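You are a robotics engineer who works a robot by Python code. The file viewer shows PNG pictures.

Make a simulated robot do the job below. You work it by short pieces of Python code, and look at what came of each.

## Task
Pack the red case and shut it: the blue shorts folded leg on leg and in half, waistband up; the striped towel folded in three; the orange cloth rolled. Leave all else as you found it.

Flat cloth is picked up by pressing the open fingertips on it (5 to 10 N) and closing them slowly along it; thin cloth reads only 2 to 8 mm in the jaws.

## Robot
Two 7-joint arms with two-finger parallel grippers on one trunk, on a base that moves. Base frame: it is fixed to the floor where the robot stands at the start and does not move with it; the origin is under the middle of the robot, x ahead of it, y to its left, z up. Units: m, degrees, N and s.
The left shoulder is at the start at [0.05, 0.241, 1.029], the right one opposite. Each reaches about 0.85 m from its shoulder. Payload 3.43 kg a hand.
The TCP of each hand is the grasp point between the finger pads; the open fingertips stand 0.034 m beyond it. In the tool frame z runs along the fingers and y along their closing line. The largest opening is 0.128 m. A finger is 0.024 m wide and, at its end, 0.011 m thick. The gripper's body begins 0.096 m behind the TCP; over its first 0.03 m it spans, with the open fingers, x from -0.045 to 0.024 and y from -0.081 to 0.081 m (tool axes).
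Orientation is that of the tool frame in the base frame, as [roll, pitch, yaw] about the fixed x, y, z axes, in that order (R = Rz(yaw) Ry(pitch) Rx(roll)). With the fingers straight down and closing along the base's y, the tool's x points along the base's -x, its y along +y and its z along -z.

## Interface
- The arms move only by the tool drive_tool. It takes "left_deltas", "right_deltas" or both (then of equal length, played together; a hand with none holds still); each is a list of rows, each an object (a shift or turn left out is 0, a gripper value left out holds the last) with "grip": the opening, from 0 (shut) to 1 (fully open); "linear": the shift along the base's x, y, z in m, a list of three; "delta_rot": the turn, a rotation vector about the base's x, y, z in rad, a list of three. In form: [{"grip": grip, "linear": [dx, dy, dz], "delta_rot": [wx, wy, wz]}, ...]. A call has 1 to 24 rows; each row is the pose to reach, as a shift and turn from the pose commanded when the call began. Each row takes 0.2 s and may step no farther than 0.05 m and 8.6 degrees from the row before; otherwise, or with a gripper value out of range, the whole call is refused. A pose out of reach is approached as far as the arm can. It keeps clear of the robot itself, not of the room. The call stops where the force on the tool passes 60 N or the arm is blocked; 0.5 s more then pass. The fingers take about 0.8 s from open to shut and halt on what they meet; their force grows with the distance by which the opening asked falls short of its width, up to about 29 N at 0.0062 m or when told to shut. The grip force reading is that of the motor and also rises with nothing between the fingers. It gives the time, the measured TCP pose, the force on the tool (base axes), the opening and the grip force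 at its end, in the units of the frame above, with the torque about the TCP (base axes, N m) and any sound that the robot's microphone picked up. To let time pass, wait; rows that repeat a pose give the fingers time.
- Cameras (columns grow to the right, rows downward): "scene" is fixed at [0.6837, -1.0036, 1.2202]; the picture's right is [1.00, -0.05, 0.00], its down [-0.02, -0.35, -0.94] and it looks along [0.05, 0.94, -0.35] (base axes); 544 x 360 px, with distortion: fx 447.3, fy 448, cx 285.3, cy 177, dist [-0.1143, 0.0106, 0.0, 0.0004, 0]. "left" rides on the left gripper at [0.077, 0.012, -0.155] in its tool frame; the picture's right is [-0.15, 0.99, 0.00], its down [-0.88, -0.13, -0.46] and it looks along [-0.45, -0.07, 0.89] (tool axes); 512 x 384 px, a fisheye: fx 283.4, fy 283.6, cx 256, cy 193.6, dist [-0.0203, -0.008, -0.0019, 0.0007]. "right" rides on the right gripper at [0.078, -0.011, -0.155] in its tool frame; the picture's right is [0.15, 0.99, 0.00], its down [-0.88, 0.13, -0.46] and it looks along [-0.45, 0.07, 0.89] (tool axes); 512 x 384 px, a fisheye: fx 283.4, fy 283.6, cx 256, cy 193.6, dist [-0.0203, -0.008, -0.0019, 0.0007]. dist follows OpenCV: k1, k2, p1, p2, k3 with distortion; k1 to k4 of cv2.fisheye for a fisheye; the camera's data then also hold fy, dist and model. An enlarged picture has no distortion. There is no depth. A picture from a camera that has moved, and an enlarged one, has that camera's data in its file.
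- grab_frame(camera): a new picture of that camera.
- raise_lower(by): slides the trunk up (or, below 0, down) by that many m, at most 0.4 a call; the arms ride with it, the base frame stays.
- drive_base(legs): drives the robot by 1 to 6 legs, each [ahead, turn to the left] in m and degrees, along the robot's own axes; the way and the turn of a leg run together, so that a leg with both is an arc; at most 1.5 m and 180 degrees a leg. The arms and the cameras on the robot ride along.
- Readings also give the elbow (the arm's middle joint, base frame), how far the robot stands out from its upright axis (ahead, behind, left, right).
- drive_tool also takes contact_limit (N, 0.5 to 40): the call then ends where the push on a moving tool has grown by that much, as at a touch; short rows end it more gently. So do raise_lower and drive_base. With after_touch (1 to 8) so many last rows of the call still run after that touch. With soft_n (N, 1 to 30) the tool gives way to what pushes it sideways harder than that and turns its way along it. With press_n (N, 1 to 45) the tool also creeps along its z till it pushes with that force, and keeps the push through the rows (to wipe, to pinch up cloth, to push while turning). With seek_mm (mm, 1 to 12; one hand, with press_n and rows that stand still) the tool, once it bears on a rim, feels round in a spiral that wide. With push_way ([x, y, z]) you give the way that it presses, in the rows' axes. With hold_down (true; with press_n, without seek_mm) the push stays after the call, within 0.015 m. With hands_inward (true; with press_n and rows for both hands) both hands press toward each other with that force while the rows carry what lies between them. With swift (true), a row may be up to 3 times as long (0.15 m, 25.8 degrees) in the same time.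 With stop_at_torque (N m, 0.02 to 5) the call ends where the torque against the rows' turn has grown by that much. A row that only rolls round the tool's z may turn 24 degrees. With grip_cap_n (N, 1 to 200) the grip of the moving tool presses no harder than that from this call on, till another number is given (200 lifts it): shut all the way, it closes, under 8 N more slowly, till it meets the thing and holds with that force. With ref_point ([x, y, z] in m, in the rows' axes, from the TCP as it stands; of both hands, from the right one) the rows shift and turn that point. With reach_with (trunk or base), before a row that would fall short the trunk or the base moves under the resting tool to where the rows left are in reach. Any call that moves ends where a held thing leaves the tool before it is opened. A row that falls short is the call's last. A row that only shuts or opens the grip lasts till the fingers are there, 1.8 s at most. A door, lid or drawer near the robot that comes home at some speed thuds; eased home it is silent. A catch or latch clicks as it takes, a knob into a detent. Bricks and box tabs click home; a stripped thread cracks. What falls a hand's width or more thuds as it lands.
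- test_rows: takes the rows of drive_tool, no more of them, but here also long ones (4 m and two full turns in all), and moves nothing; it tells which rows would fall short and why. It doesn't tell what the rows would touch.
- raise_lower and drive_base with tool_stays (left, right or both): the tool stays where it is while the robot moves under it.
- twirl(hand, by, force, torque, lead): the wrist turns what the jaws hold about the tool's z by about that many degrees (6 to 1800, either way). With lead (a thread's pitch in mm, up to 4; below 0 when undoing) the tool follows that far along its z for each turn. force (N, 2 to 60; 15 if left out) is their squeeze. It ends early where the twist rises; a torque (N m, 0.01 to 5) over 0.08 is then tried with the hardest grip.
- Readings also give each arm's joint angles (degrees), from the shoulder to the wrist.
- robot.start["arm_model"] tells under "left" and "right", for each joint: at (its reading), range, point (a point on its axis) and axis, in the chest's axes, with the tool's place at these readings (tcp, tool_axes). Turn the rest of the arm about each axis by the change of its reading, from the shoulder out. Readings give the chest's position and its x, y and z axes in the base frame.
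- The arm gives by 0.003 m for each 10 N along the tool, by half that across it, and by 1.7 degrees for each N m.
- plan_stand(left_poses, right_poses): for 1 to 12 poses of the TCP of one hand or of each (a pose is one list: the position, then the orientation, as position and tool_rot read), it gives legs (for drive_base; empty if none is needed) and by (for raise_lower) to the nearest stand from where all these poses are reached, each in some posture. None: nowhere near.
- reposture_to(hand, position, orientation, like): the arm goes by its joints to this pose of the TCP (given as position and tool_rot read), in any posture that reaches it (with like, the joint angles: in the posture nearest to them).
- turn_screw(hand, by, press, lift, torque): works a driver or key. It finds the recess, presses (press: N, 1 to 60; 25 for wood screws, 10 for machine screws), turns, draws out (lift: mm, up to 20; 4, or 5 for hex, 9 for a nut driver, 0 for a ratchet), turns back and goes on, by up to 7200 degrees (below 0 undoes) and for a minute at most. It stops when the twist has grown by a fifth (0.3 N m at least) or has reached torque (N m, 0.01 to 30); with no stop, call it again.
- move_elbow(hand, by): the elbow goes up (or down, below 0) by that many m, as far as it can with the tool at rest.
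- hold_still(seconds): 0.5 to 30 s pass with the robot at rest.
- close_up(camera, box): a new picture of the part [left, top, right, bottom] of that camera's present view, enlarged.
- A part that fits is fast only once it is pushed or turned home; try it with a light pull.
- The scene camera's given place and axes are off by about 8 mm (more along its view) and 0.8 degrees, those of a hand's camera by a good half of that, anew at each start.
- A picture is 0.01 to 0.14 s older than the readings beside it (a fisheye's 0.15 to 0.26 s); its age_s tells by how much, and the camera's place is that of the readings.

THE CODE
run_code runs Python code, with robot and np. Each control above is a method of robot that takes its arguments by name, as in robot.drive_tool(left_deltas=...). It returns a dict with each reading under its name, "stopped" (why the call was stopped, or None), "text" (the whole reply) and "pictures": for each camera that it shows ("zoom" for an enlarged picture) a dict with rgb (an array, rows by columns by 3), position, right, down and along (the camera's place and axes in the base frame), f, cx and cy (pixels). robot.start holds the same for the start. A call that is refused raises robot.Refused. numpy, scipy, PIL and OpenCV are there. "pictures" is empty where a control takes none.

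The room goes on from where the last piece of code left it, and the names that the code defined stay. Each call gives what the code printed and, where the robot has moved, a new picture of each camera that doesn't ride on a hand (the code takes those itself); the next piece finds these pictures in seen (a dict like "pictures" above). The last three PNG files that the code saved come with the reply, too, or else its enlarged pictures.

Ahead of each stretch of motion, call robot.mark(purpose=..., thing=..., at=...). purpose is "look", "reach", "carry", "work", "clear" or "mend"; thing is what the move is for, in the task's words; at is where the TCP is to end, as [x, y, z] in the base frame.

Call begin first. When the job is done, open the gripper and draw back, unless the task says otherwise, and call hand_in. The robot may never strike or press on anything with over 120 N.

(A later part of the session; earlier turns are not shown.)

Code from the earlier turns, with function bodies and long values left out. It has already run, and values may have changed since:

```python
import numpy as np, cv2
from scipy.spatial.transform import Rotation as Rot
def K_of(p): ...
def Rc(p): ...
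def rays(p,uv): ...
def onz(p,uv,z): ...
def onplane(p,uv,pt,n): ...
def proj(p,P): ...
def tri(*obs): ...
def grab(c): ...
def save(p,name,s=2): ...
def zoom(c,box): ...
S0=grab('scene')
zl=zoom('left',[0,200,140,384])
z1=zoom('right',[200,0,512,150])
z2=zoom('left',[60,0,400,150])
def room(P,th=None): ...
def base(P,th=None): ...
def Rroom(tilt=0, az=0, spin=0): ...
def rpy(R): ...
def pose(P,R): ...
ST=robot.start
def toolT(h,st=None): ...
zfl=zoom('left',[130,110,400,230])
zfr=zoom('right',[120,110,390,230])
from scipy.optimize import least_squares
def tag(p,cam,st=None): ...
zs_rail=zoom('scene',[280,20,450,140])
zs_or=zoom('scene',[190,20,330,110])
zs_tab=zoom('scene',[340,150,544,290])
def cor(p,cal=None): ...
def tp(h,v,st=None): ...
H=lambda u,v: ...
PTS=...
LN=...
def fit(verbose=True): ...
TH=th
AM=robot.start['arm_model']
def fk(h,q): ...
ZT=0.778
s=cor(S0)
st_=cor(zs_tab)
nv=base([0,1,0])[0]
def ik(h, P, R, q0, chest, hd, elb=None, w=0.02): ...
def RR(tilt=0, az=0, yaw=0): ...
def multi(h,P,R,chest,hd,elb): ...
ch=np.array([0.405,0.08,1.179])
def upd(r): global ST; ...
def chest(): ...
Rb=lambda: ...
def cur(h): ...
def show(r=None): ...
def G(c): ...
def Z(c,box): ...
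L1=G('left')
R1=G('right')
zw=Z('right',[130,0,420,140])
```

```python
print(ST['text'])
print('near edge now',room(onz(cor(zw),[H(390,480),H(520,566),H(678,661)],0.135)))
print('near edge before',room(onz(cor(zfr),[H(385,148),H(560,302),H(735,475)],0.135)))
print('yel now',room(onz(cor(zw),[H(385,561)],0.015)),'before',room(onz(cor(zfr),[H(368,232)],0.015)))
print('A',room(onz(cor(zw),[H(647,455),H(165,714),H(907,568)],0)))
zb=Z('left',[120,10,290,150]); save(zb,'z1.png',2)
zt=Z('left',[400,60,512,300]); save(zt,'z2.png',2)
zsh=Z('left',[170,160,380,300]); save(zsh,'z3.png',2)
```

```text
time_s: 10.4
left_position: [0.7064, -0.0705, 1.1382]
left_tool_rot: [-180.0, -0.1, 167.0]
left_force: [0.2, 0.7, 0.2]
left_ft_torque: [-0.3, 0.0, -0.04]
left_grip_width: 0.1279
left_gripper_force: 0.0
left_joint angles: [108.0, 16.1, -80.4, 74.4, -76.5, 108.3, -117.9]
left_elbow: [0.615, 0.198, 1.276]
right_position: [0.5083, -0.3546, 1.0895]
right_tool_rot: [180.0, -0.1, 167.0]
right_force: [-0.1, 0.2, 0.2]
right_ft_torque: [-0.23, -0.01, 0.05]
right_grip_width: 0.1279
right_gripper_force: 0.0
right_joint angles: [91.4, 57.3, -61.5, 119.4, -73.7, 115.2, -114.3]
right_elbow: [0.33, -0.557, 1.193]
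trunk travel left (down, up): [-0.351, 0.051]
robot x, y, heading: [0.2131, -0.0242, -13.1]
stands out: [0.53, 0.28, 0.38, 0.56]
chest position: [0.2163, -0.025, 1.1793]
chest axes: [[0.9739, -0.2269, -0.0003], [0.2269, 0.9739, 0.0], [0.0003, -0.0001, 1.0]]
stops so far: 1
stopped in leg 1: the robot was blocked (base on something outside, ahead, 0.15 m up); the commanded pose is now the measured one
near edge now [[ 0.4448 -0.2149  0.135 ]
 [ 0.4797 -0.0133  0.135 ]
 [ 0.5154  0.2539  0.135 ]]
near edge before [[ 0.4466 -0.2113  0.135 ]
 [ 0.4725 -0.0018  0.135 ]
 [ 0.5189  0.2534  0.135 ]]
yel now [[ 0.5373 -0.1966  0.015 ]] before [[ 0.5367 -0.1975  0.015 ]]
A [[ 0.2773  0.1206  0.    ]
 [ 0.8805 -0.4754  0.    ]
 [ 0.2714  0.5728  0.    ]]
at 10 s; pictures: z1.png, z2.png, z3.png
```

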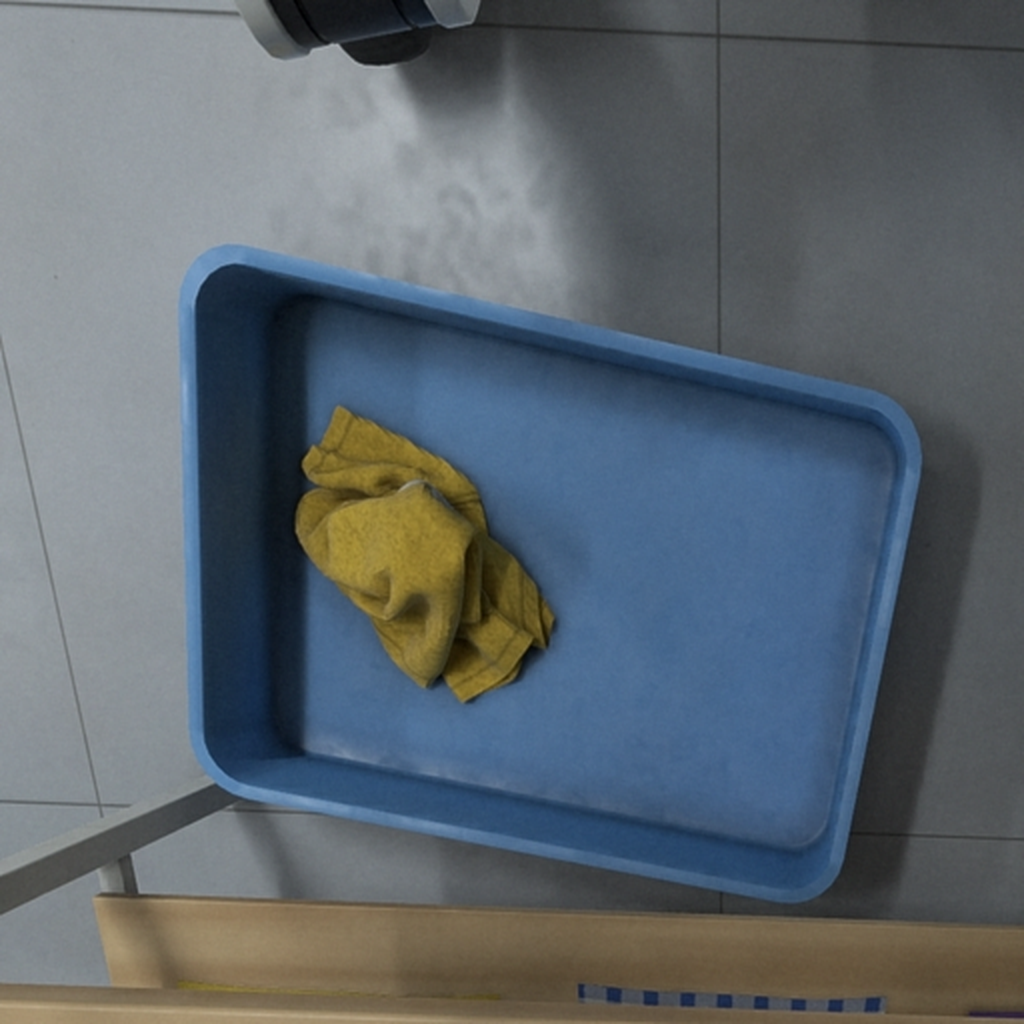

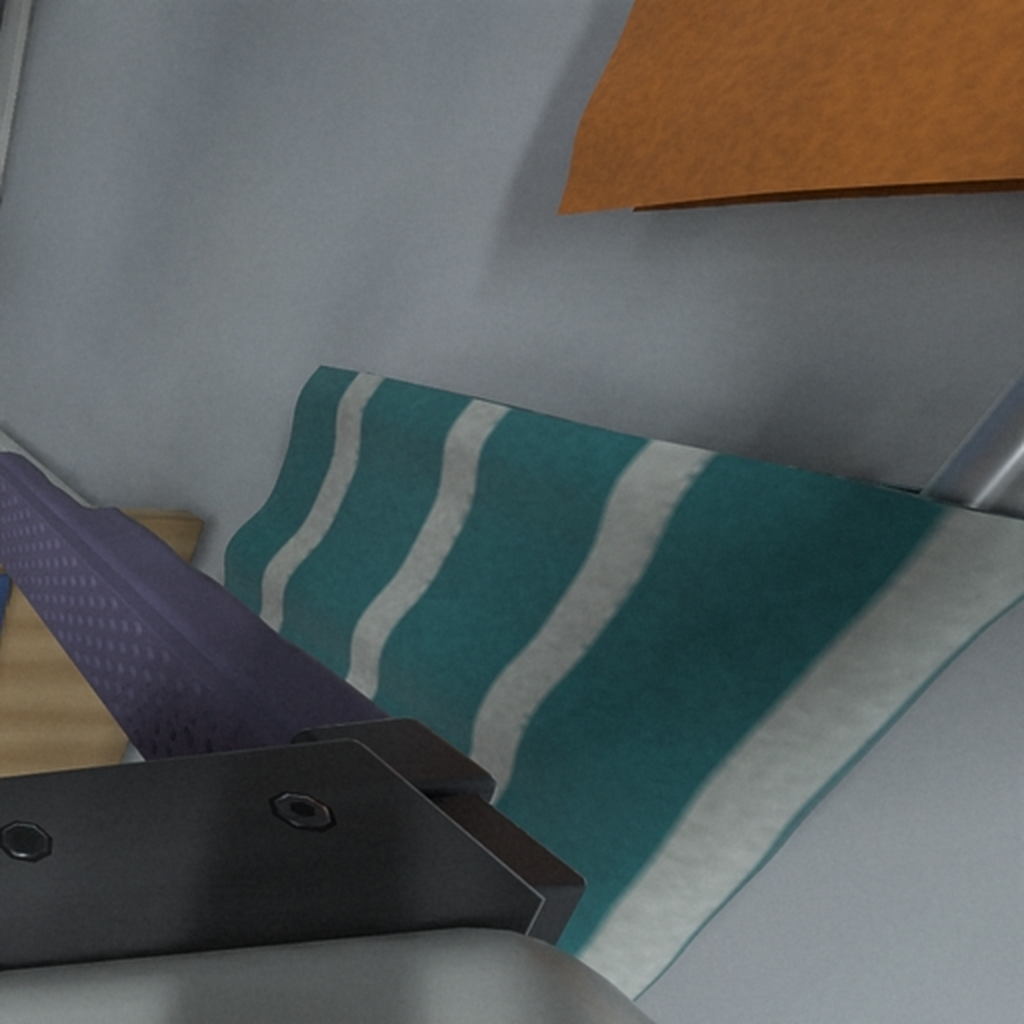

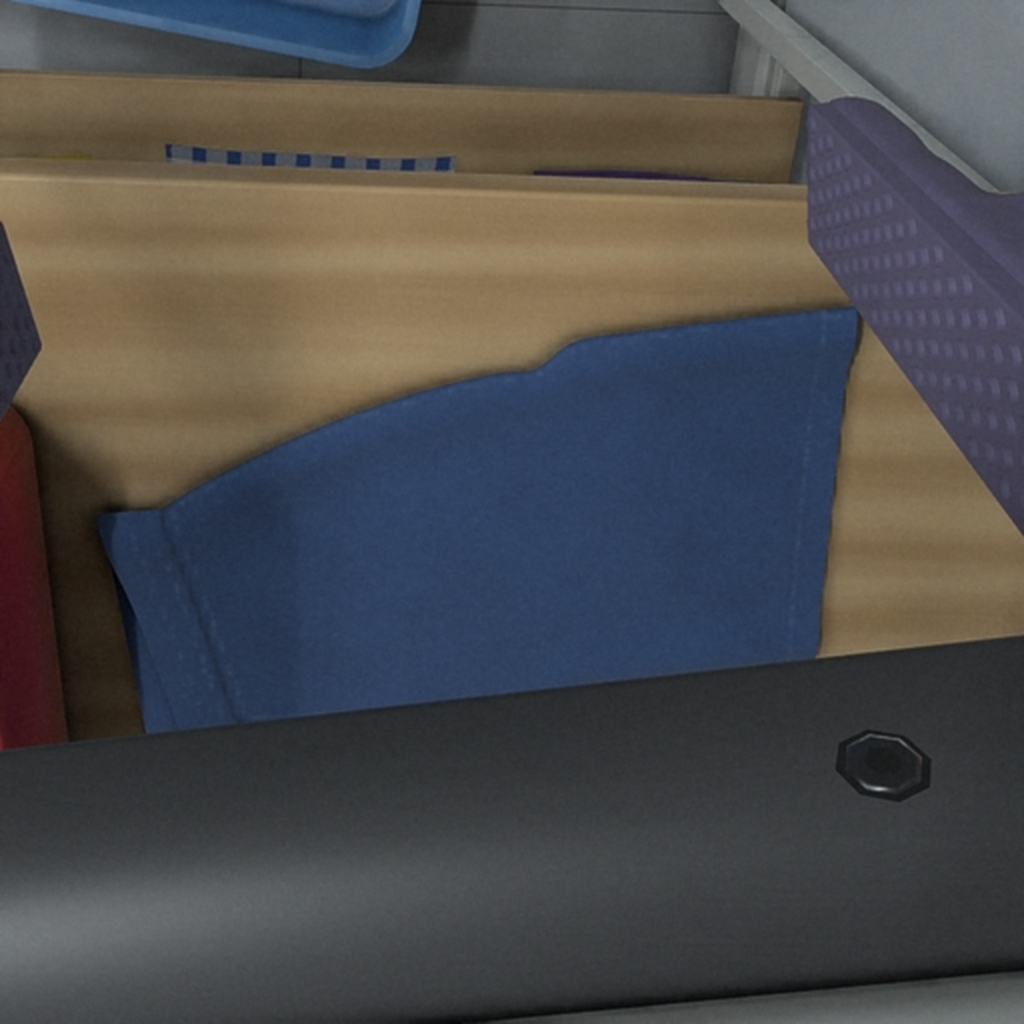

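```python
def topview(p,u0,u1,v0,v1,z,res=0.001,calib=True):
    # picture seen from above: up = +u, left = +v
    us=np.arange(u1,u0,-res); vs=np.arange(v1,v0,-res)
    U,V=np.meshgrid(us,vs,indexing='ij')
    c=cor(p) if calib else p
    X=base(np.c_[U.ravel(),V.ravel(),np.full(U.size,z)])
    uv=proj(c,X).astype(np.float32)
    uv[((X-c['position'])@c['along'])<-0.0]=-100
    return cv2.remap(p['rgb'],uv[:,0].reshape(U.shape),uv[:,1].reshape(U.shape),cv2.INTER_CUBIC)
def gridded(im,u0,u1,v0,v1,res=0.001,step=0.05):
    im=im.copy()
    for u in np.arange(np.ceil(u0/step)*step,u1,step):
        y=int(round((u1-u)/res)); ov=im.copy(); cv2.line(ov,(0,y),(im.shape[1],y),(255,255,0),1); im=cv2.addWeighted(ov,.3,im,.7,0); cv2.putText(im,'%.2f'%u,(2,y-2),0,.4,(255,255,0),1)
    for v in np.arange(np.ceil(v0/step)*step,v1,step):
        x=int(round((v1-v)/res)); ov=im.copy(); cv2.line(ov,(x,0),(x,im.shape[0]),(255,255,0),1); im=cv2.addWeighted(ov,.3,im,.7,0); cv2.putText(im,'%.2f'%v,(x+2,12),0,.4,(255,255,0),1)
    return im
def shift(a,b):
    ga=cv2.cvtColor(a,cv2.COLOR_RGB2GRAY).astype(np.float32); gb=cv2.cvtColor(b,cv2.COLOR_RGB2GRAY).astype(np.float32)
    ga-=cv2.GaussianBlur(ga,(0,0),6); gb-=cv2.GaussianBlur(gb,(0,0),6)
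    m=15; r=cv2.matchTemplate(gb,ga[m:-m,m:-m],cv2.TM_CCOEFF_NORMED); i=np.unravel_index(r.argmax(),r.shape); return (m-i[0],m-i[1],round(float(r.max()),2))
for nm,a,b in (('right',zfr,zw),('left',z2,zb)):
    for w,box in (('A',(0.22,0.34,0.06,0.18,0)),('B',(0.83,0.93,-0.54,-0.42,0)),('leg',(0.78,0.9,0.48,0.6,0)),('cloth',(0.51,0.62,-0.22,-0.1,0.015)),('cloth2',(0.66,0.78,-0.12,0.02,0.015)),('rimNL',(0.48,0.6,0.2,0.32,0.135)),('rimFL',(0.82,0.93,0.16,0.28,0.135)),('rimNR',(0.41,0.52,-0.29,-0.17,0.135))):
        try: print(nm,w,shift(topview(a,*box),topview(b,*box)))
        except Exception as e: print(e)
save(gridded(topview(zw,0.1,1.0,-0.55,0.62,0.135),0.1,1.0,-0.55,0.62),'z1.png',1)
def rposes(P,R): return list(map(float,base(P)[0]))+list(map(float,rpy(Rb()@R)))
def stand(l=None,r=None):
    kw={}
    if l: kw['left_poses']=[rposes(*x) for x in l]
    if r: kw['right_poses']=[rposes(*x) for x in r]
    o=robot.plan_stand(**kw)
    if o['legs'] is None: return None
    c,hd=chest(); p=c[:2].copy(); a=np.radians(hd)
    for d,t in o['legs']:
        t=np.radians(t); L=d*(np.sinc(t/2/np.pi)); p+=L*np.array([np.cos(a+t/2),np.sin(a+t/2)]); a+=t
    return p.round(3),round(np.degrees(a)),o['by']
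for P in ([0.9,0.3,0.81],[1.0,0.3,0.81],[1.05,0.2,0.81],[1.05,-0.15,0.81],[1.05,0.1,0.81],[1.2,0.15,0.81]):
    print(P,'L',stand(l=[(P,RR(0,0,0))]),'R',stand(r=[(P,RR(0,0,0))]))
print(stand(l=[([0.97,-0.15,0.81],RR(0,0,90))],r=[([1.15,-0.15,0.81],RR(0,0,90))]))
```

```text
right A (np.int64(-3), np.int64(-2), 0.3)
right B (np.int64(-1), np.int64(1), 0.18)
right leg (np.int64(-7), np.int64(9), 0.46)
right cloth (np.int64(-1), np.int64(-2), 0.66)
right cloth2 (np.int64(-1), np.int64(-1), 0.66)
right rimNL (np.int64(-4), np.int64(-1), 0.58)
right rimFL (np.int64(-4), np.int64(0), 0.56)
right rimNR (np.int64(-2), np.int64(0), 0.82)
left A (np.int64(-3), np.int64(0), 0.34)
left B (np.int64(0), np.int64(2), 0.41)
left leg (np.int64(15), np.int64(15), 0.0)
left cloth (np.int64(-3), np.int64(-6), 0.52)
left cloth2 (np.int64(-2), np.int64(2), 0.69)
left rimNL (np.int64(-3), np.int64(1), 0.73)
left rimFL (np.int64(-5), np.int64(2), 0.79)
left rimNR (np.int64(-2), np.int64(1), 0.89)
[0.9, 0.3, 0.81] L (array([0.193, 0.139]), -49, -0.1) R (array([0.179, 0.213]), 71, -0.1)
[1.0, 0.3, 0.81] L None R None
[1.05, 0.2, 0.81] L None R None
[1.05, -0.15, 0.81] L (array([ 0.646, -0.612]), 11, 0.0) R (array([ 0.484, -0.568]), 101, 0.0)
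[1.05, 0.1, 0.81] L (array([ 0.808, -0.657]), -4, -0.1) R None
[1.2, 0.15, 0.81] L None R None
(array([ 0.808, -0.657]), 71, -0.1)
at 10 s; pictures: scene, z1.png
```

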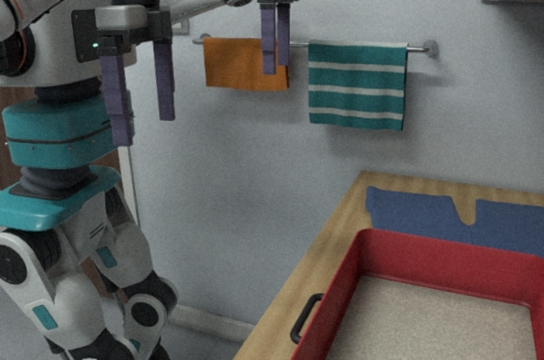

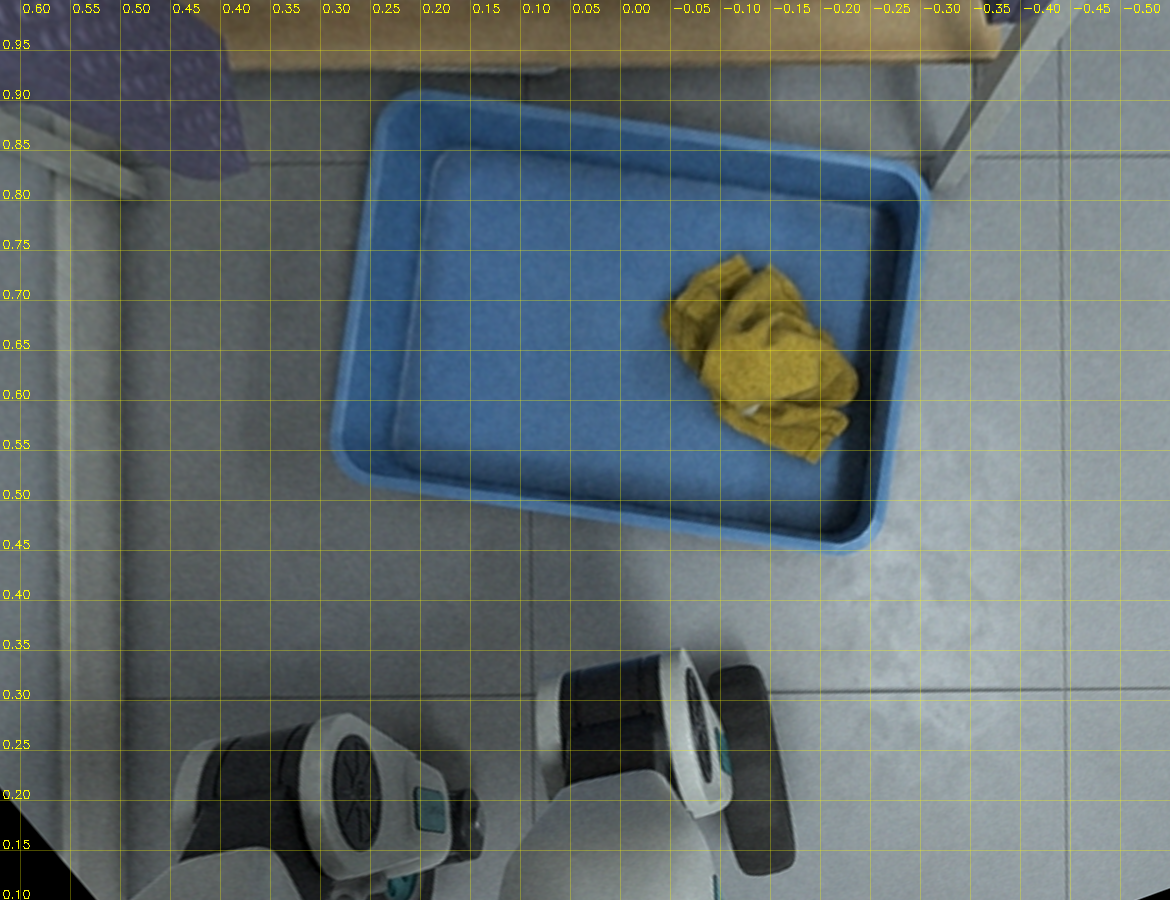

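```python
PTS['A'][0].extend([(zb,H(718,37)),(zw,H(647,455))]); PTS['B'][0].extend([(zb,H(100,806)),(zw,H(165,714))]); PTS['skirt'][0].append((zw,H(907,568)))
PTS['yel'][0].extend([(zw,H(385,561)),(zb,H(339,405))])
PTS['or'][0].append((zt,H(558,214)))
PTS['shc']=([(zsh,H(858,310)),(zs_tab,H(149,188))],None)
PTS['tw']=([(zt,H(321,366)),(zs_rail,H(213,617))],None)
PTS['tl']=([(zt,H(204,522)),(zs_tab,H(122,103))],None)
LN['rail'][2].append((zt,H(990,468)))
LN['tfront'][2].extend([(zsh,H(2,178)),(zsh,H(800,197))])
cal,th,P,Ls=fit(); print(cal,np.degrees(th)); CAL=cal; TH=th
for n in P: print(n,room(P[n]))
print(Ls)
ZT=Ls['tfront'][1]
print('near edge',room(onz(cor(zsh),[H(98,515),H(162,509),H(230,470),H(330,424),H(440,387),H(541,371),H(575,341),H(700,321),H(858,310),H(819,655),H(146,732)],ZT+0.004)))
c,hd=chest(); ch=np.array([c[0],c[1],1.06])
for h,P,R,e in (('left',[0.84,0.405,0.815],RR(35,12,12),[0.5,0.3,0.9]),('left',[0.84,0.405,0.815],RR(35,12,192),[0.5,0.3,0.9]),('left',[1.0,0.40,0.82],RR(50,8,188),[0.5,0.3,0.9]),('left',[0.78,0.40,1.03],RR(50,8,188),[0.5,0.3,0.9]),
   ('right',[0.945,0.12,0.81],RR(42,22,22),[0.5,-0.2,0.9]),('right',[0.945,0.12,0.81],RR(42,22,202),[0.5,-0.2,0.9]),('right',[0.96,0.11,0.82],RR(50,22,202),[0.5,-0.2,0.9]),('right',[0.78,0.11,0.96],RR(50,22,202),[0.5,-0.2,0.9])):
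    multi(h,P,R,ch,0,np.array(e))
```

```text
('skirt', 'scene', array([1.9926, 0.4209]))
('skirt', 'left', array([-0.3717, -2.2039]))
('skirt', 'right', array([-0.5661,  1.6745]))
('tfront', 'left', array([2.0529]))
('tfront', 'left', array([1.5227]))
('tfront', 'left', array([-2.4352]))
('rail', 'scene', array([1.5882]))
{'scene': array([-0.0004,  0.0115,  0.0048, -0.016 , -0.0008,  0.0071]), 'left': array([-0.001 ,  0.001 ,  0.0038, -0.0029,  0.0005,  0.0039]), 'right': array([-0.0003, -0.0021,  0.001 , -0.0079,  0.0022, -0.0026])} -23.79814476472906
A [[0.2814 0.1187 0.0008]]
B [[ 0.8785 -0.4802 -0.0002]]
leg [[0.8477 0.5516 0.    ]]
door [[-0.0549  0.579   0.0006]]
skirt [[0.2806 0.5726 0.001 ]]
chk [[0.9511 0.2671 0.277 ]]
yel [[ 0.5362 -0.1991  0.0144]]
tc [[ 0.793  -0.3693  0.7752]]
cc [[ 0.9196 -0.3516  0.8699]]
or [[0.5868 0.5003 1.0075]]
shc [[0.8374 0.4316 0.7871]]
tw [[0.653  0.5056 0.9215]]
tl [[0.7918 0.5745 0.7788]]
{'tfront': array([0.7901, 0.7787]), 'rail': array([0.5065, 1.129 ]), 'tile1': array([0.283, 0.   ])}
near edge [[0.967  0.0774 0.7827]
 [0.9622 0.1095 0.7827]
 [0.9378 0.144  0.7827]
 [0.9097 0.1927 0.7827]
 [0.8874 0.2444 0.7827]
 [0.877  0.2914 0.7827]
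 [0.8606 0.3057 0.7827]
 [0.8482 0.3622 0.7827]
 [0.84   0.4336 0.7827]
 [1.0445 0.4545 0.7827]
 [1.1127 0.0926 0.7827]]
left [0.84  0.405 0.815] [ 41.  -3.  16.  90. -11. -94.  -7.] 0.0 0.0 elbow [0.474 0.295 0.837]
left [0.84  0.405 0.815] [ 42.  -7.  21.  90. 164.  93. -11.] 0.0 0.0 elbow [0.479 0.273 0.844]
left [1.   0.4  0.82] [ 60.  -3.  26.  48. 164.  54. -11.] 0.0 0.0 elbow [0.535 0.296 0.92 ]
left [0.78 0.4  1.03] [ 57.  -7.  18. 113. 164. 115. -19.] 0.0 0.0 elbow [0.527 0.275 0.908]
right [0.945 0.12  0.81 ] [ 70. -12. -48.  34.  30. -55.  16.] 0.0 0.0 elbow [ 0.545 -0.1    0.97 ]
right [0.945 0.12  0.81 ] [  70.  -11.  -49.   34. -149.   55.   16.] 0.0 0.0 elbow [ 0.546 -0.101  0.971]
right [0.96 0.11 0.82] [  65.   -8.  -46.   42. -155.   50.   17.] 0.0 0.0 elbow [ 0.541 -0.121  0.945]
right [0.78 0.11 0.96] [  61.    3.  -47.  101. -158.   95.   37.] 0.0 0.0 elbow [ 0.535 -0.176  0.92 ]
at 10 s; pictures: none, as the robot has not moved
```

```python
from scipy.spatial.transform import Slerp
from scipy.interpolate import PchipInterpolator, CubicSpline
OBS={'wall':([-1,0.59,0],[2,1,3]),'back':([1.385,-2,0],[2,1,3]),'rail':([0.285,0.497,1.119],[0.965,0.59,1.139]),
 'orange':([0.335,0.49,1.0],[0.59,0.525,1.145]),'towel':([0.652,0.488,0.92],[0.905,0.525,1.145]),
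 'table':([0.79,-0.37,0.745],[1.37,0.575,0.779]),
 'cfront':([0.893,-0.355,0.78],[0.903,0.05,0.873]),'cleft':([0.893,0.04,0.78],[1.21,0.052,0.873]),'cright':([0.893,-0.362,0.78],[1.21,-0.35,0.873]),'cback':([1.2,-0.355,0.78],[1.21,0.05,0.873]),
 'lid':([1.205,-0.36,0.873],[1.28,0.052,1.17]),'shelf':([1.06,0.3,1.24],[1.4,0.59,1.4])}
def hand_spheres(P,R,w=0.128):
    L=[]
    for s in(-1,1):
        for z in (0.028,0.0,-0.03,-0.06,-0.09):
            for x in(-0.006,0.006): L.append(([x,s*(w/2+0.006+(0.003 if z<0.01 else 0)),z],0.006+(0.003 if z<0.01 else 0),'finger'))
    for x in(-0.039,-0.01,0.018):
        for y in np.linspace(-0.075,0.075,7):
            for z in(-0.102,-0.125,-0.15): L.append(([x,y,z],0.006,'body'))
    L.append(([0.077,0,-0.165],0.025,'cam')); L.append(([0.05,0,-0.17],0.02,'cam'))
    for z in(-0.18,-0.21,-0.236): L.append(([0,0,z],0.045,'wrist'))
    return [(P+R@np.array(a),r,n) for a,r,n in L]
def arm_spheres(pts):
    L=[(pts[1]+(pts[3]-pts[1])*t,0.052,'upper') for t in np.linspace(0,1,7)]
    return L+[(pts[3]+(pts[5]-pts[3])*t,0.048,'fore') for t in np.linspace(0,1,7)]
def clear(sph,skip=()):
    C=np.array([s[0] for s in sph]); r=np.array([s[1] for s in sph]); out=[]
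    for n,(lo,hi) in OBS.items():
        if n in skip: continue
        d=np.linalg.norm(np.maximum(0,np.maximum(np.array(lo)-C,C-np.array(hi))),axis=1)-r
        i=d.argmin(); out.append((round(float(d[i]),3),n,sph[i][2]))
    return sorted(out)[:3]
def armpts(h,q,ch=None,hd=None):
    if ch is None: ch,hd=chest()
    C=Rot.from_euler('z',hd,degrees=True).as_matrix(); p,R,pts,_=fk(h,q)
    return C@p+ch,C@R,pts@C.T+ch
def clear_q(h,q,ch=None,hd=None,w=0.128,skip=()):
    p,R,pts=armpts(h,q,ch,hd); return clear(arm_spheres(pts)+hand_spheres(p,R,w),skip)
def tipP(tip,R): return np.array(tip,float)-0.034*R[:,2]
def lowP(c,R):
    # TCP such that the lowest corner line of the fingertips is at c
    sx=-np.sign(R[2,0]) if abs(R[2,0])>0.02 else 0
    return np.array(c,float)-0.034*R[:,2]-sx*0.012*R[:,0]
GRIP={'left':1.0,'right':1.0}
def sample(way,ts,n):
    # way: list of (P,R,grip); ts: knots; returns n poses, eased
    P=np.array([w[0] for w in way]); g=np.array([w[2] for w in way],float)
    fP=PchipInterpolator(ts,P); sl=Slerp(ts,Rot.from_matrix(np.array([w[1] for w in way])))
    x=np.arange(1,n+1)/n; t=np.clip(ts[0]+(ts[-1]-ts[0])*(0.6*x+0.4*(3*x**2-2*x**3)),ts[0],ts[-1])
    return [(fP(a),sl(a).as_matrix(),float(np.interp(a,ts,g))) for a in t]
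def plan(left=None,right=None,v=0.16,w=36,n=None):
    ways={}
    for h,W in(('left',left),('right',right)):
        if W is None: continue
        p,R=cur(h); L=[(p,R,GRIP[h])]
        for x in W:
            x=list(x)+[None]*(3-len(x)); L.append((np.array(x[0],float) if x[0] is not None else L[-1][0],x[1] if x[1] is not None else L[-1][1],x[2] if x[2] is not None else L[-1][2]))
        ways[h]=L
    m=len(next(iter(ways.values())))
    dt=[max(max(np.linalg.norm(L[i+1][0]-L[i][0])/v,np.degrees(Rot.from_matrix(L[i+1][1]@L[i][1].T).magnitude())/w,abs(L[i+1][2]-L[i][2])*0.9,0.05) for L in ways.values()) for i in range(m-1)]
    ts=np.r_[0,np.cumsum(dt)]; n=n or max(1,int(np.ceil(ts[-1]/0.2)))
    while True:
        out={h:sample(L,ts,n) for h,L in ways.items()}; ok=True
        for h,S in out.items():
            A=[ways[h][0]]+S
            for a,b in zip(A,A[1:]):
                if np.linalg.norm(a[0]-b[0])>0.048 or np.degrees(Rot.from_matrix(b[1]@a[1].T).magnitude())>8.4: ok=False
        if ok: return out
        n+=1
def torows(S,p0,R0_):
    return [{'linear':[float(x) for x in Rb()@(p-p0)],'delta_rot':[float(x) for x in Rb()@Rot.from_matrix(R@R0_.T).as_rotvec()],'grip':float(np.clip(g,0,1))} for p,R,g in S]
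def run(pl,quiet=False,**kw):
    n=len(next(iter(pl.values()))); k=int(np.ceil(n/22)); edges=np.linspace(0,n,k+1).round().astype(int)
    for a,b in zip(edges,edges[1:]):
        r=robot.drive_tool(**{h+'_deltas':torows(S[a:b],*cur(h)) for h,S in pl.items()},**kw); upd(r)
        for h,S in pl.items(): GRIP[h]=S[b-1][2]
        if r['stopped']: break
    if not quiet or r['stopped']: show(r)
    return r
def test(pl):
    n=len(next(iter(pl.values()))); idx=np.unique(np.linspace(0,n-1,min(n,24)).round().astype(int))
    print(n,'rows:',robot.test_rows(**{h+'_deltas':torows([S[i] for i in idx],*cur(h)) for h,S in pl.items()})['text'])
    for h,S in pl.items():
        best={}
        for i,(p,R,g) in enumerate(S):
            for d,nm,part in clear(hand_spheres(p,R,g*0.128)):
                if d<best.get(nm,(1,))[0]: best[nm]=(d,part,i)
        print('  ',h,{k:v for k,v in best.items() if v[0]<0.04})
c,hd=chest(); hd2=21
RL=RR(26,12,192); RRt=RR(24,23,203)
cL=np.array([0.853,0.402,ZT]); cR=np.array([0.972,0.112,ZT])
for h,cc,R in(('left',cL,RL),('right',cR,RRt)):
    q=multi(h,lowP(cc,R),R,c,hd2,np.array([0.5,0.3 if h=='left' else -0.1,0.9])); print(clear_q(h,q,c,hd2,0.05))
    q=multi(h,lowP(cc,R),R,c,hd2,np.array([0.5,0.9 if h=='left' else -0.7,1.1])); print(clear_q(h,q,c,hd2,0.05))
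    print(h,'now turned',clear_q(h,ST[h+'_joint angles'],c,hd2))
```

```text
left [0.849 0.401 0.815] [  63.   -8.  -27.   26. -164.   62.   11.] 0.0 0.0 elbow [0.449 0.36  1.058]
[(0.002, 'table', 'finger'), (0.014, 'towel', 'body'), (0.072, 'orange', 'fore')]
left [0.849 0.401 0.815] [ 77.  -1. -99.  26. -98.  50.  23.] 0.0 0.0 elbow [0.458 0.392 1.106]
[(0.002, 'table', 'finger'), (0.014, 'towel', 'body'), (0.046, 'orange', 'upper')]
left now turned [(0.065, 'wall', 'upper'), (0.07, 'orange', 'upper'), (0.079, 'rail', 'upper')]
right [0.969 0.111 0.815] [  62.    4.  -19.   29. -163.   66.    4.] 0.0 0.0 elbow [ 0.61  -0.056  1.051]
[(0.002, 'table', 'finger'), (0.007, 'cleft', 'finger'), (0.015, 'cfront', 'body')]
right [0.969 0.111 0.815] [  72.   13.  -77.   29. -112.   56.   16.] 0.0 0.0 elbow [ 0.634 -0.086  1.091]
[(0.002, 'table', 'finger'), (0.007, 'cleft', 'finger'), (0.015, 'cfront', 'body')]
right now turned [(0.29, 'cfront', 'finger'), (0.303, 'table', 'finger'), (0.325, 'cleft', 'finger')]
at 10 s; pictures: none, as the robot has not moved
```

```python
def mark(p,t,P): robot.mark(purpose=p,thing=t,at=[float(x) for x in base(P)[0]])
mark('reach','blue shorts',[0.85,0.34,1.0])
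show(robot.drive_base(legs=[[0,10]]))
RL=RR(26,18,198); RRt=RR(24,23,203)
pl=plan(left=[([0.76,0.30,1.10],RR(10,18,110),0.75),([0.85,0.34,1.0],RL,0.42)],right=[([0.80,0.0,1.06],RR(10,23,-68),0.75),([0.93,0.09,0.99],RRt,0.42)],w=42)
test(pl)
```

```text
STOP: None ['stops so far: 1']
t 11.8 chest [0.208 0.065 1.179] hd 20.5
  l [0.6406 0.2996 1.1382] z [-0.  0. -1.] x [-0.94 -0.35  0.  ] F [1.5 1.  0.3] w 0.1279 gf 0.0 elb [0.415 0.472 1.276] q [ 108   16  -80   74  -77  108 -118]
  r [ 0.6342 -0.0471  1.0896] z [-0. -0. -1.] x [-0.93 -0.36  0.  ] F [ 0.1 -0.2  0.4] w 0.1279 gf 0.0 elb [ 0.599 -0.315  1.193] q [  91   57  -62  119  -74  115 -114]
26 rows: every row is in reach
   left {}
   right {}
at 12 s; pictures: scene
```

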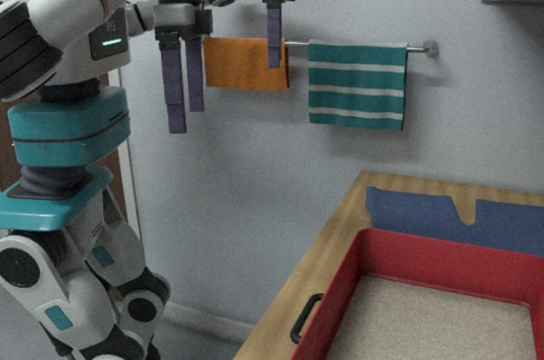

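```python
_show=show
def show(r=None):
    if r is not None:
        upd(r)
        extra=[l for l in r['text'].split('\n') if not any(l.startswith(k) for k in('time_s','left_','right_','trunk','robot x','stands','chest','stops so far'))]
        if r['stopped'] or extra: print('NOTE:',r['stopped'],extra)
    _show()
r=run(pl)
for h in('left','right'): print(h,clear_q(h,ST[h+'_joint angles'],w=0.054))
L2=G('left');R2=G('right'); save(L2,'z1.png');save(R2,'z2.png')
```

```text
NOTE: None ["left joints allow a turn about the tool's z of: [210.0, -130.0]", "right joints allow a turn about the tool's z of: [140.0, -200.0]"]
t 17.7 chest [0.208 0.065 1.18 ] hd 20.5
  l [0.8505 0.3409 1.    ] z [ 0.42  0.13 -0.9 ] x [0.86 0.28 0.44] F [-2.9  3.2  1.5] w 0.0542 gf 0.1 elb [0.465 0.394 1.227] q [ 100   -1 -108   42  -87   66   42]
  r [0.9303 0.09   0.99  ] z [ 0.38  0.16 -0.91] x [0.84 0.36 0.41] F [0.2 2.3 2.4] w 0.0542 gf 0.1 elb [ 0.649 -0.177  1.175] q [  88   31  -82   64 -107   75   31]
left [(0.075, 'orange', 'upper'), (0.081, 'towel', 'body'), (0.084, 'rail', 'upper')]
right [(0.084, 'cleft', 'finger'), (0.095, 'cfront', 'finger'), (0.178, 'table', 'finger')]
at 18 s; pictures: scene, z1.png, z2.png
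```

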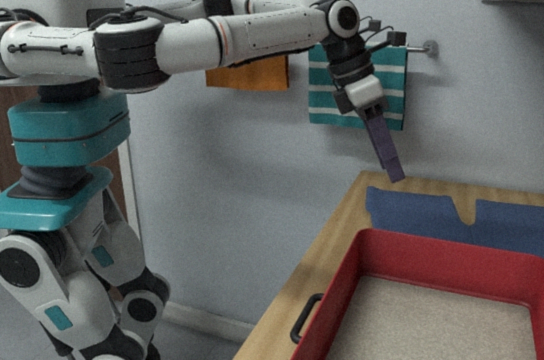

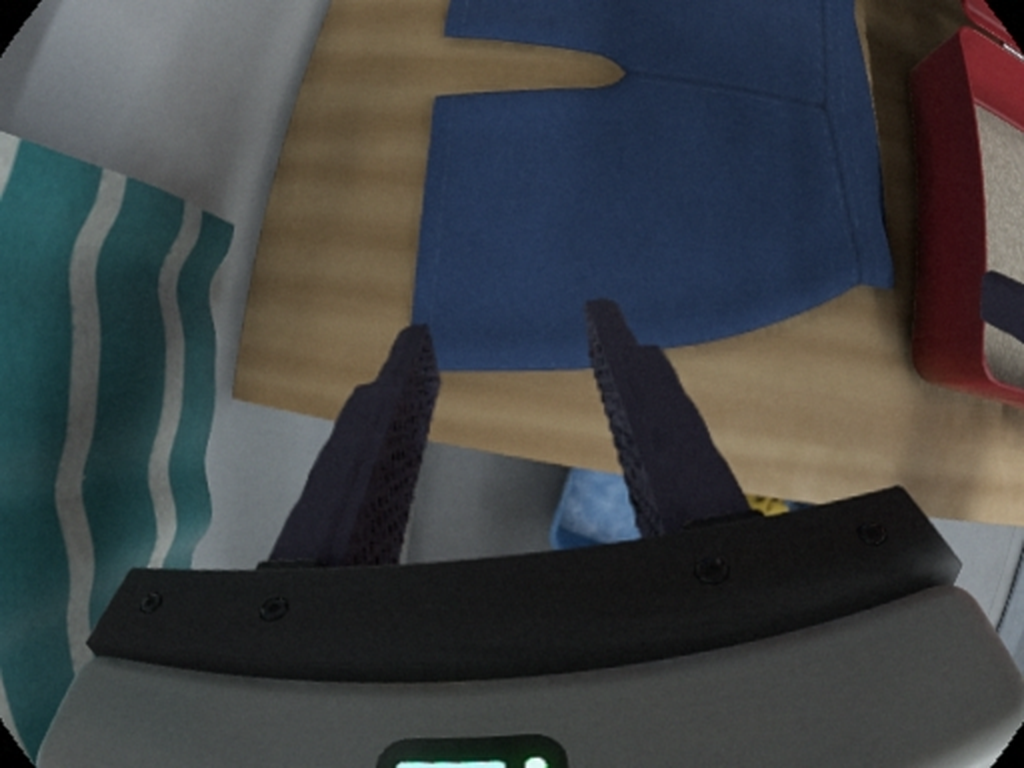

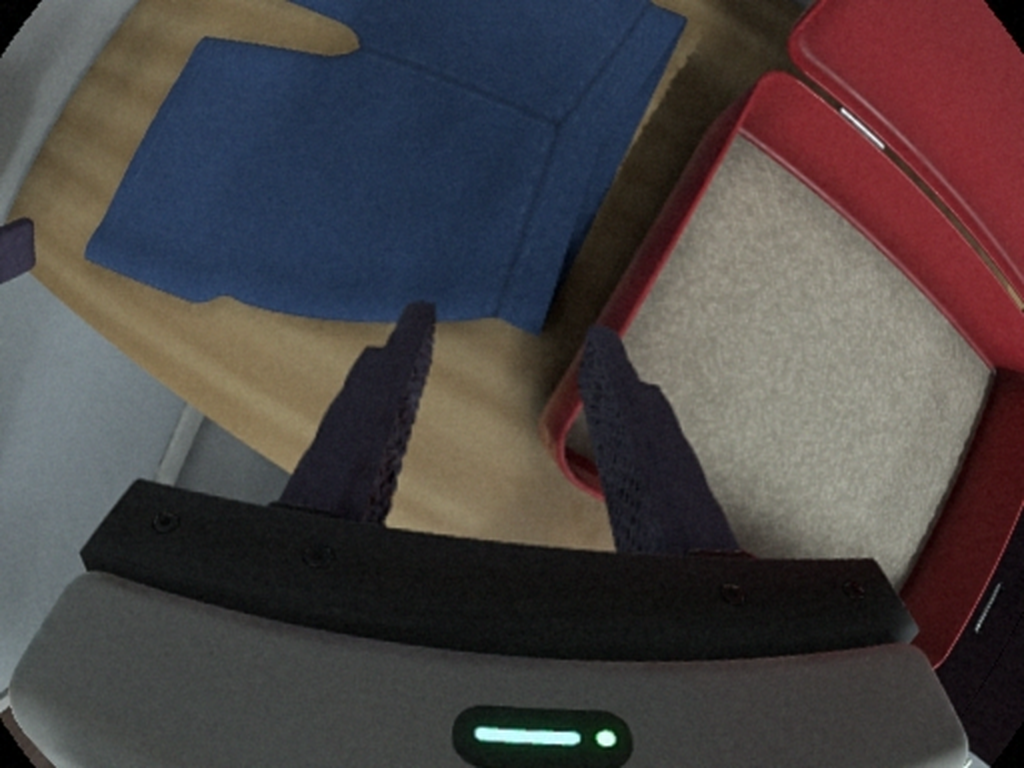

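```python
zl4=Z('left',[170,0,470,60]); zr4=Z('right',[60,0,380,60])
box=(0.76,1.40,-0.05,0.60)
a=gridded(topview(zl4,*box,ZT+0.003),*box); b=gridded(topview(zr4,*box,ZT+0.003),*box)
save(np.hstack([a,b]),'z1.png',1.2)
a=gridded(topview(L2,*box,ZT+0.003),*box); b=gridded(topview(R2,*box,ZT+0.003),*box)
save(np.hstack([a,b]),'z2.png',1.2)
zr5=Z('right',[380,0,512,120]); save(zr5,'z3.png',2)
```

```text
at 18 s; pictures: z1.png, z2.png, z3.png
```

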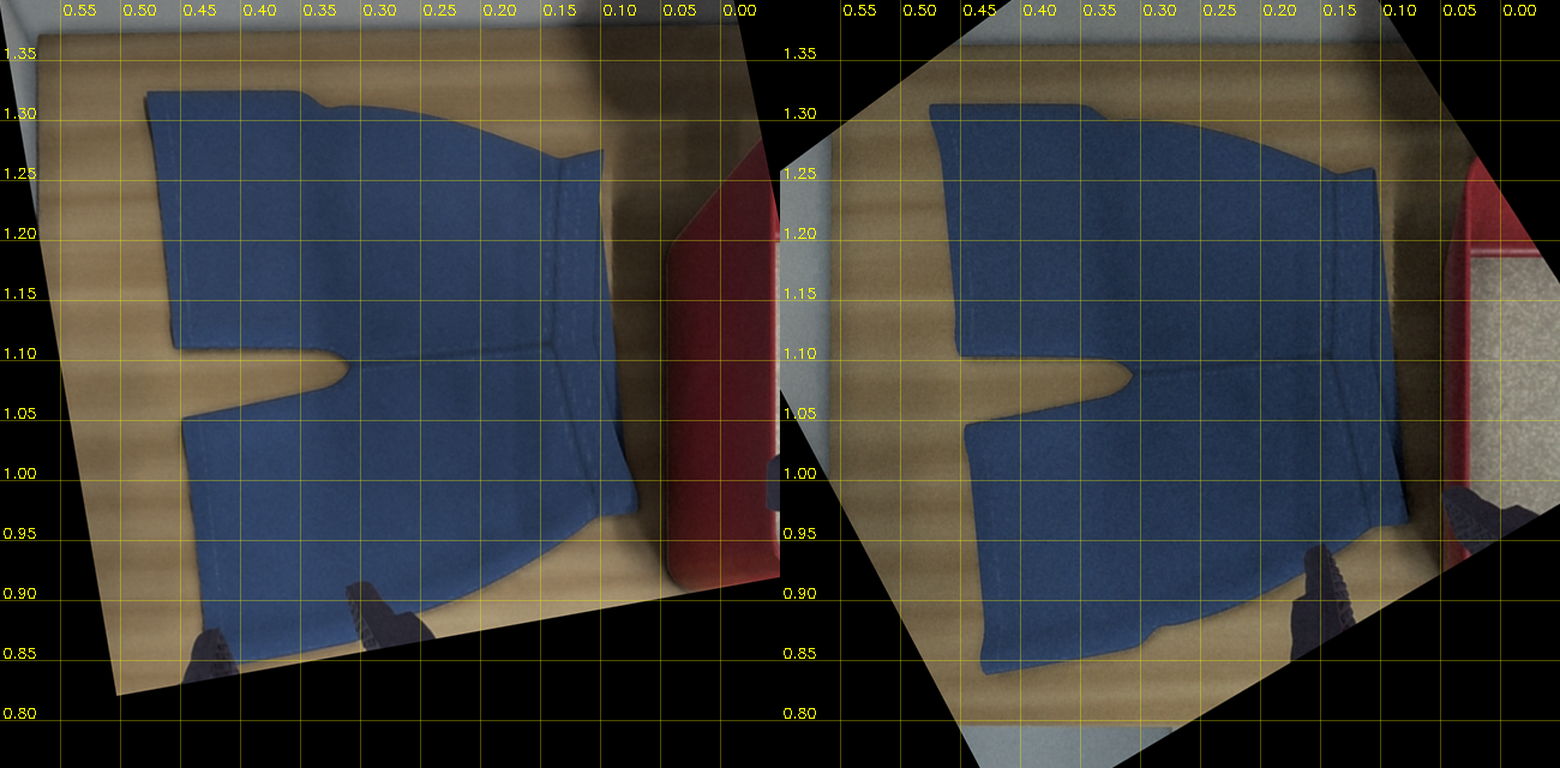

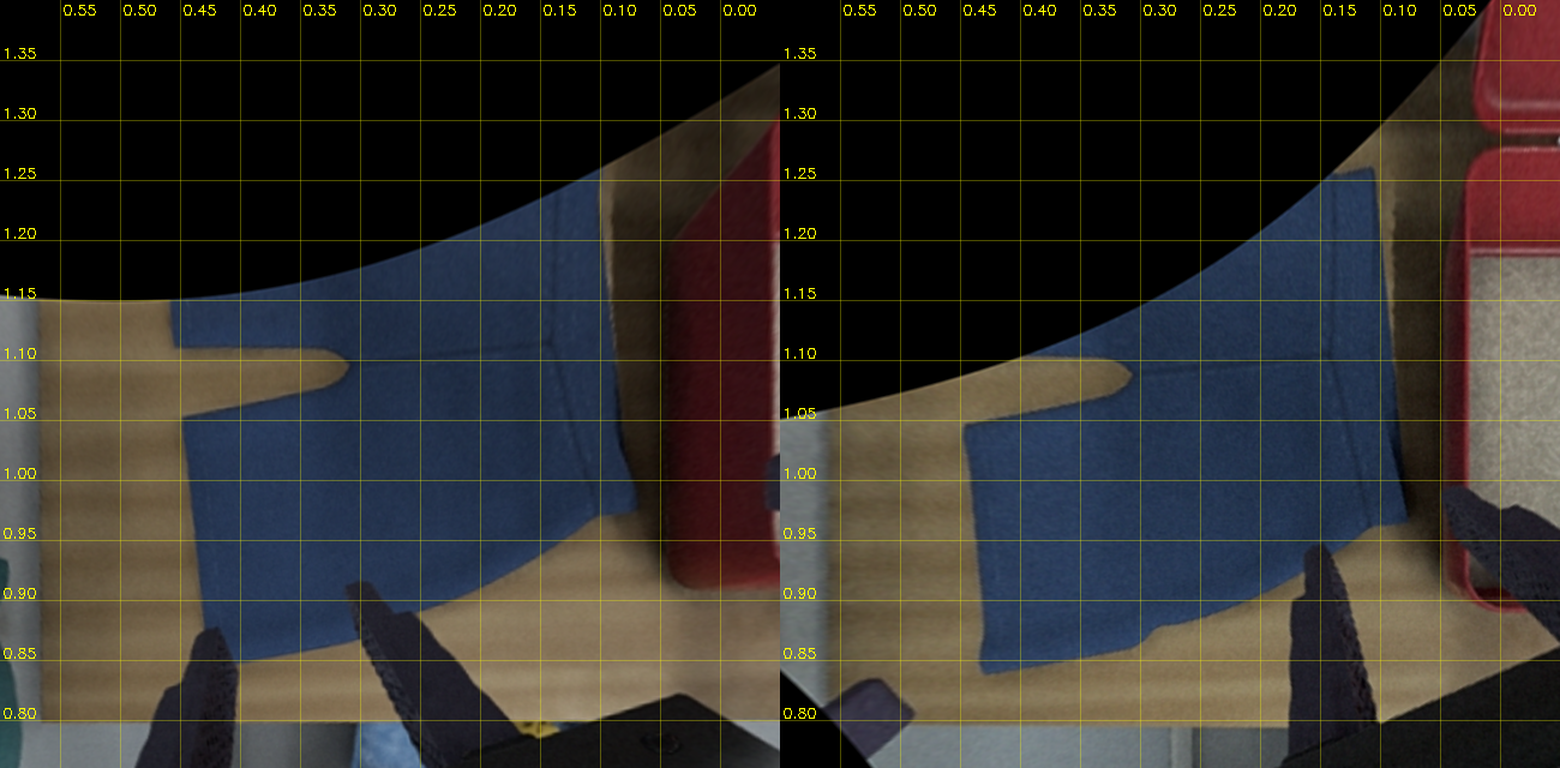

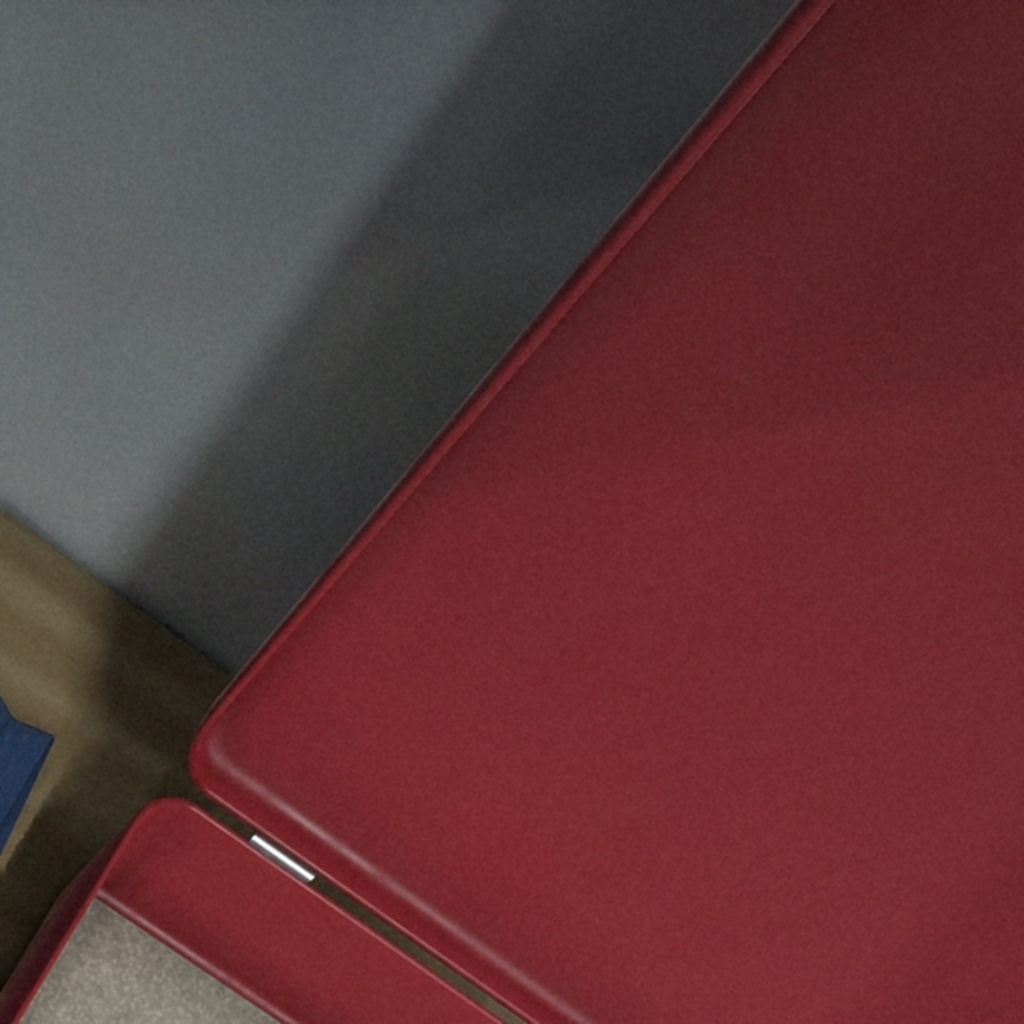

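```python
def tv2px(p,x,y,box,z,sc=1.2,res=0.001):
    return tuple(proj(cor(p),base([box[1]-y/sc*res,box[3]-x/sc*res,z]))[0])
z_=ZT+0.003
PTS['crotch']=([(zl4,tv2px(zl4,350,368,box,z_)),(zr4,tv2px(zr4,1133-780,376,box,z_)),(zs_tab,H(662,377))],None)
PTS['nli']=([(zl4,tv2px(zl4,182,417,box,z_)),(zr4,tv2px(zr4,964-780,426,box,z_)),(zs_tab,H(571,234))],None)
PTS['fli']=([(zl4,tv2px(zl4,173,348,box,z_)),(zr4,tv2px(zr4,957-780,355,box,z_)),(zs_tab,H(698,250))],None)
PTS['fh']=([(zl4,tv2px(zl4,146,92,box,z_)),(zr4,tv2px(zr4,930-780,104,box,z_))],None)
PTS['jn']=([(zl4,tv2px(zl4,551,343,box,z_)),(zr4,tv2px(zr4,1331-780,353,box,z_))],None)
PTS['wc']=([(zl4,tv2px(zl4,637,510,box,z_)),(zr4,tv2px(zr4,1408-780,523,box,z_)),(zsh,H(98,515))],None)
PTS['shc'][0].append((zr4,tv2px(zr4,982-780,674,box,z_)))
PTS['tl'][0].append((L2,H(233,398)))
PTS['tw2']=([(L2,H(234,227)),(zs_rail,H(742,659))],None)
LN['tfront'][2].extend([(L2,H(500,453)),(L2,H(1000,523)),(R2,H(100,338)),(R2,H(280,465))])
cal,th,P,Ls=fit(); print(cal,np.degrees(th)); CAL=cal; TH=th
for n in P: print(n,room(P[n]))
print(Ls); ZT=Ls['tfront'][1]
a=gridded(topview(zl4,*box,ZT+0.003),*box); b=gridded(topview(zr4,*box,ZT+0.003),*box)
save(np.hstack([a,b]),'z1.png',1.2)
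```

```text
('known', 'left', array([-0.422 , -3.5571]))
('known', 'right', array([-0.1848,  2.3088]))
('known', 'scene', array([-0.1141, -1.5939]))
('door', 'left', array([ 0.0765, -1.8402]))
('skirt', 'left', array([ 0.995 , -1.6568]))
('skirt', 'scene', array([2.8607, 0.7772]))
('skirt', 'left', array([-0.1956, -2.8951]))
('skirt', 'right', array([-0.745 ,  1.8049]))
('wc', 'left', array([-0.4141,  3.0675]))
('wc', 'right', array([ 1.5729, -0.3131]))
('tfront', 'left', array([1.9917]))
('tfront', 'left', array([-2.7868]))
('tfront', 'left', array([2.1853]))
('tfront', 'left', array([2.7345]))
{'scene': array([-0.0038,  0.0092,  0.0043, -0.0159, -0.0001,  0.0016]), 'left': array([-0.0015,  0.0023,  0.0046,  0.0003, -0.0027,  0.0132]), 'right': array([ 0.0006, -0.0007,  0.    , -0.0054,  0.0019,  0.0058])} -24.171258754756693
A [[0.2841 0.1209 0.0002]]
B [[ 0.8803 -0.4807 -0.0002]]
leg [[0.851 0.552 0.   ]]
door [[-0.0518  0.5798  0.0008]]
skirt [[0.2834 0.5737 0.0015]]
chk [[0.9529 0.2676 0.2781]]
yel [[ 0.5381 -0.1985  0.0114]]
tc [[ 0.7911 -0.367   0.7778]]
cc [[ 0.9163 -0.3489  0.8731]]
or [[0.5874 0.5035 1.0072]]
shc [[0.8383 0.4351 0.7874]]
tw [[0.6536 0.5089 0.921 ]]
tl [[0.7928 0.5758 0.7788]]
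crotch [[1.0884 0.3146 0.7806]]
nli [[1.0453 0.4528 0.7857]]
fli [[1.1045 0.461  0.783 ]]
fh [[1.3143 0.4829 0.7829]]
jn [[1.107  0.1482 0.7814]]
wc [[0.9642 0.0825 0.7895]]
tw2 [[0.9011 0.4997 0.9273]]
{'tfront': array([0.7915, 0.7787]), 'rail': array([0.5094, 1.1286]), 'tile1': array([ 0.2858, -0.    ])}
at 18 s; pictures: z1.png
```

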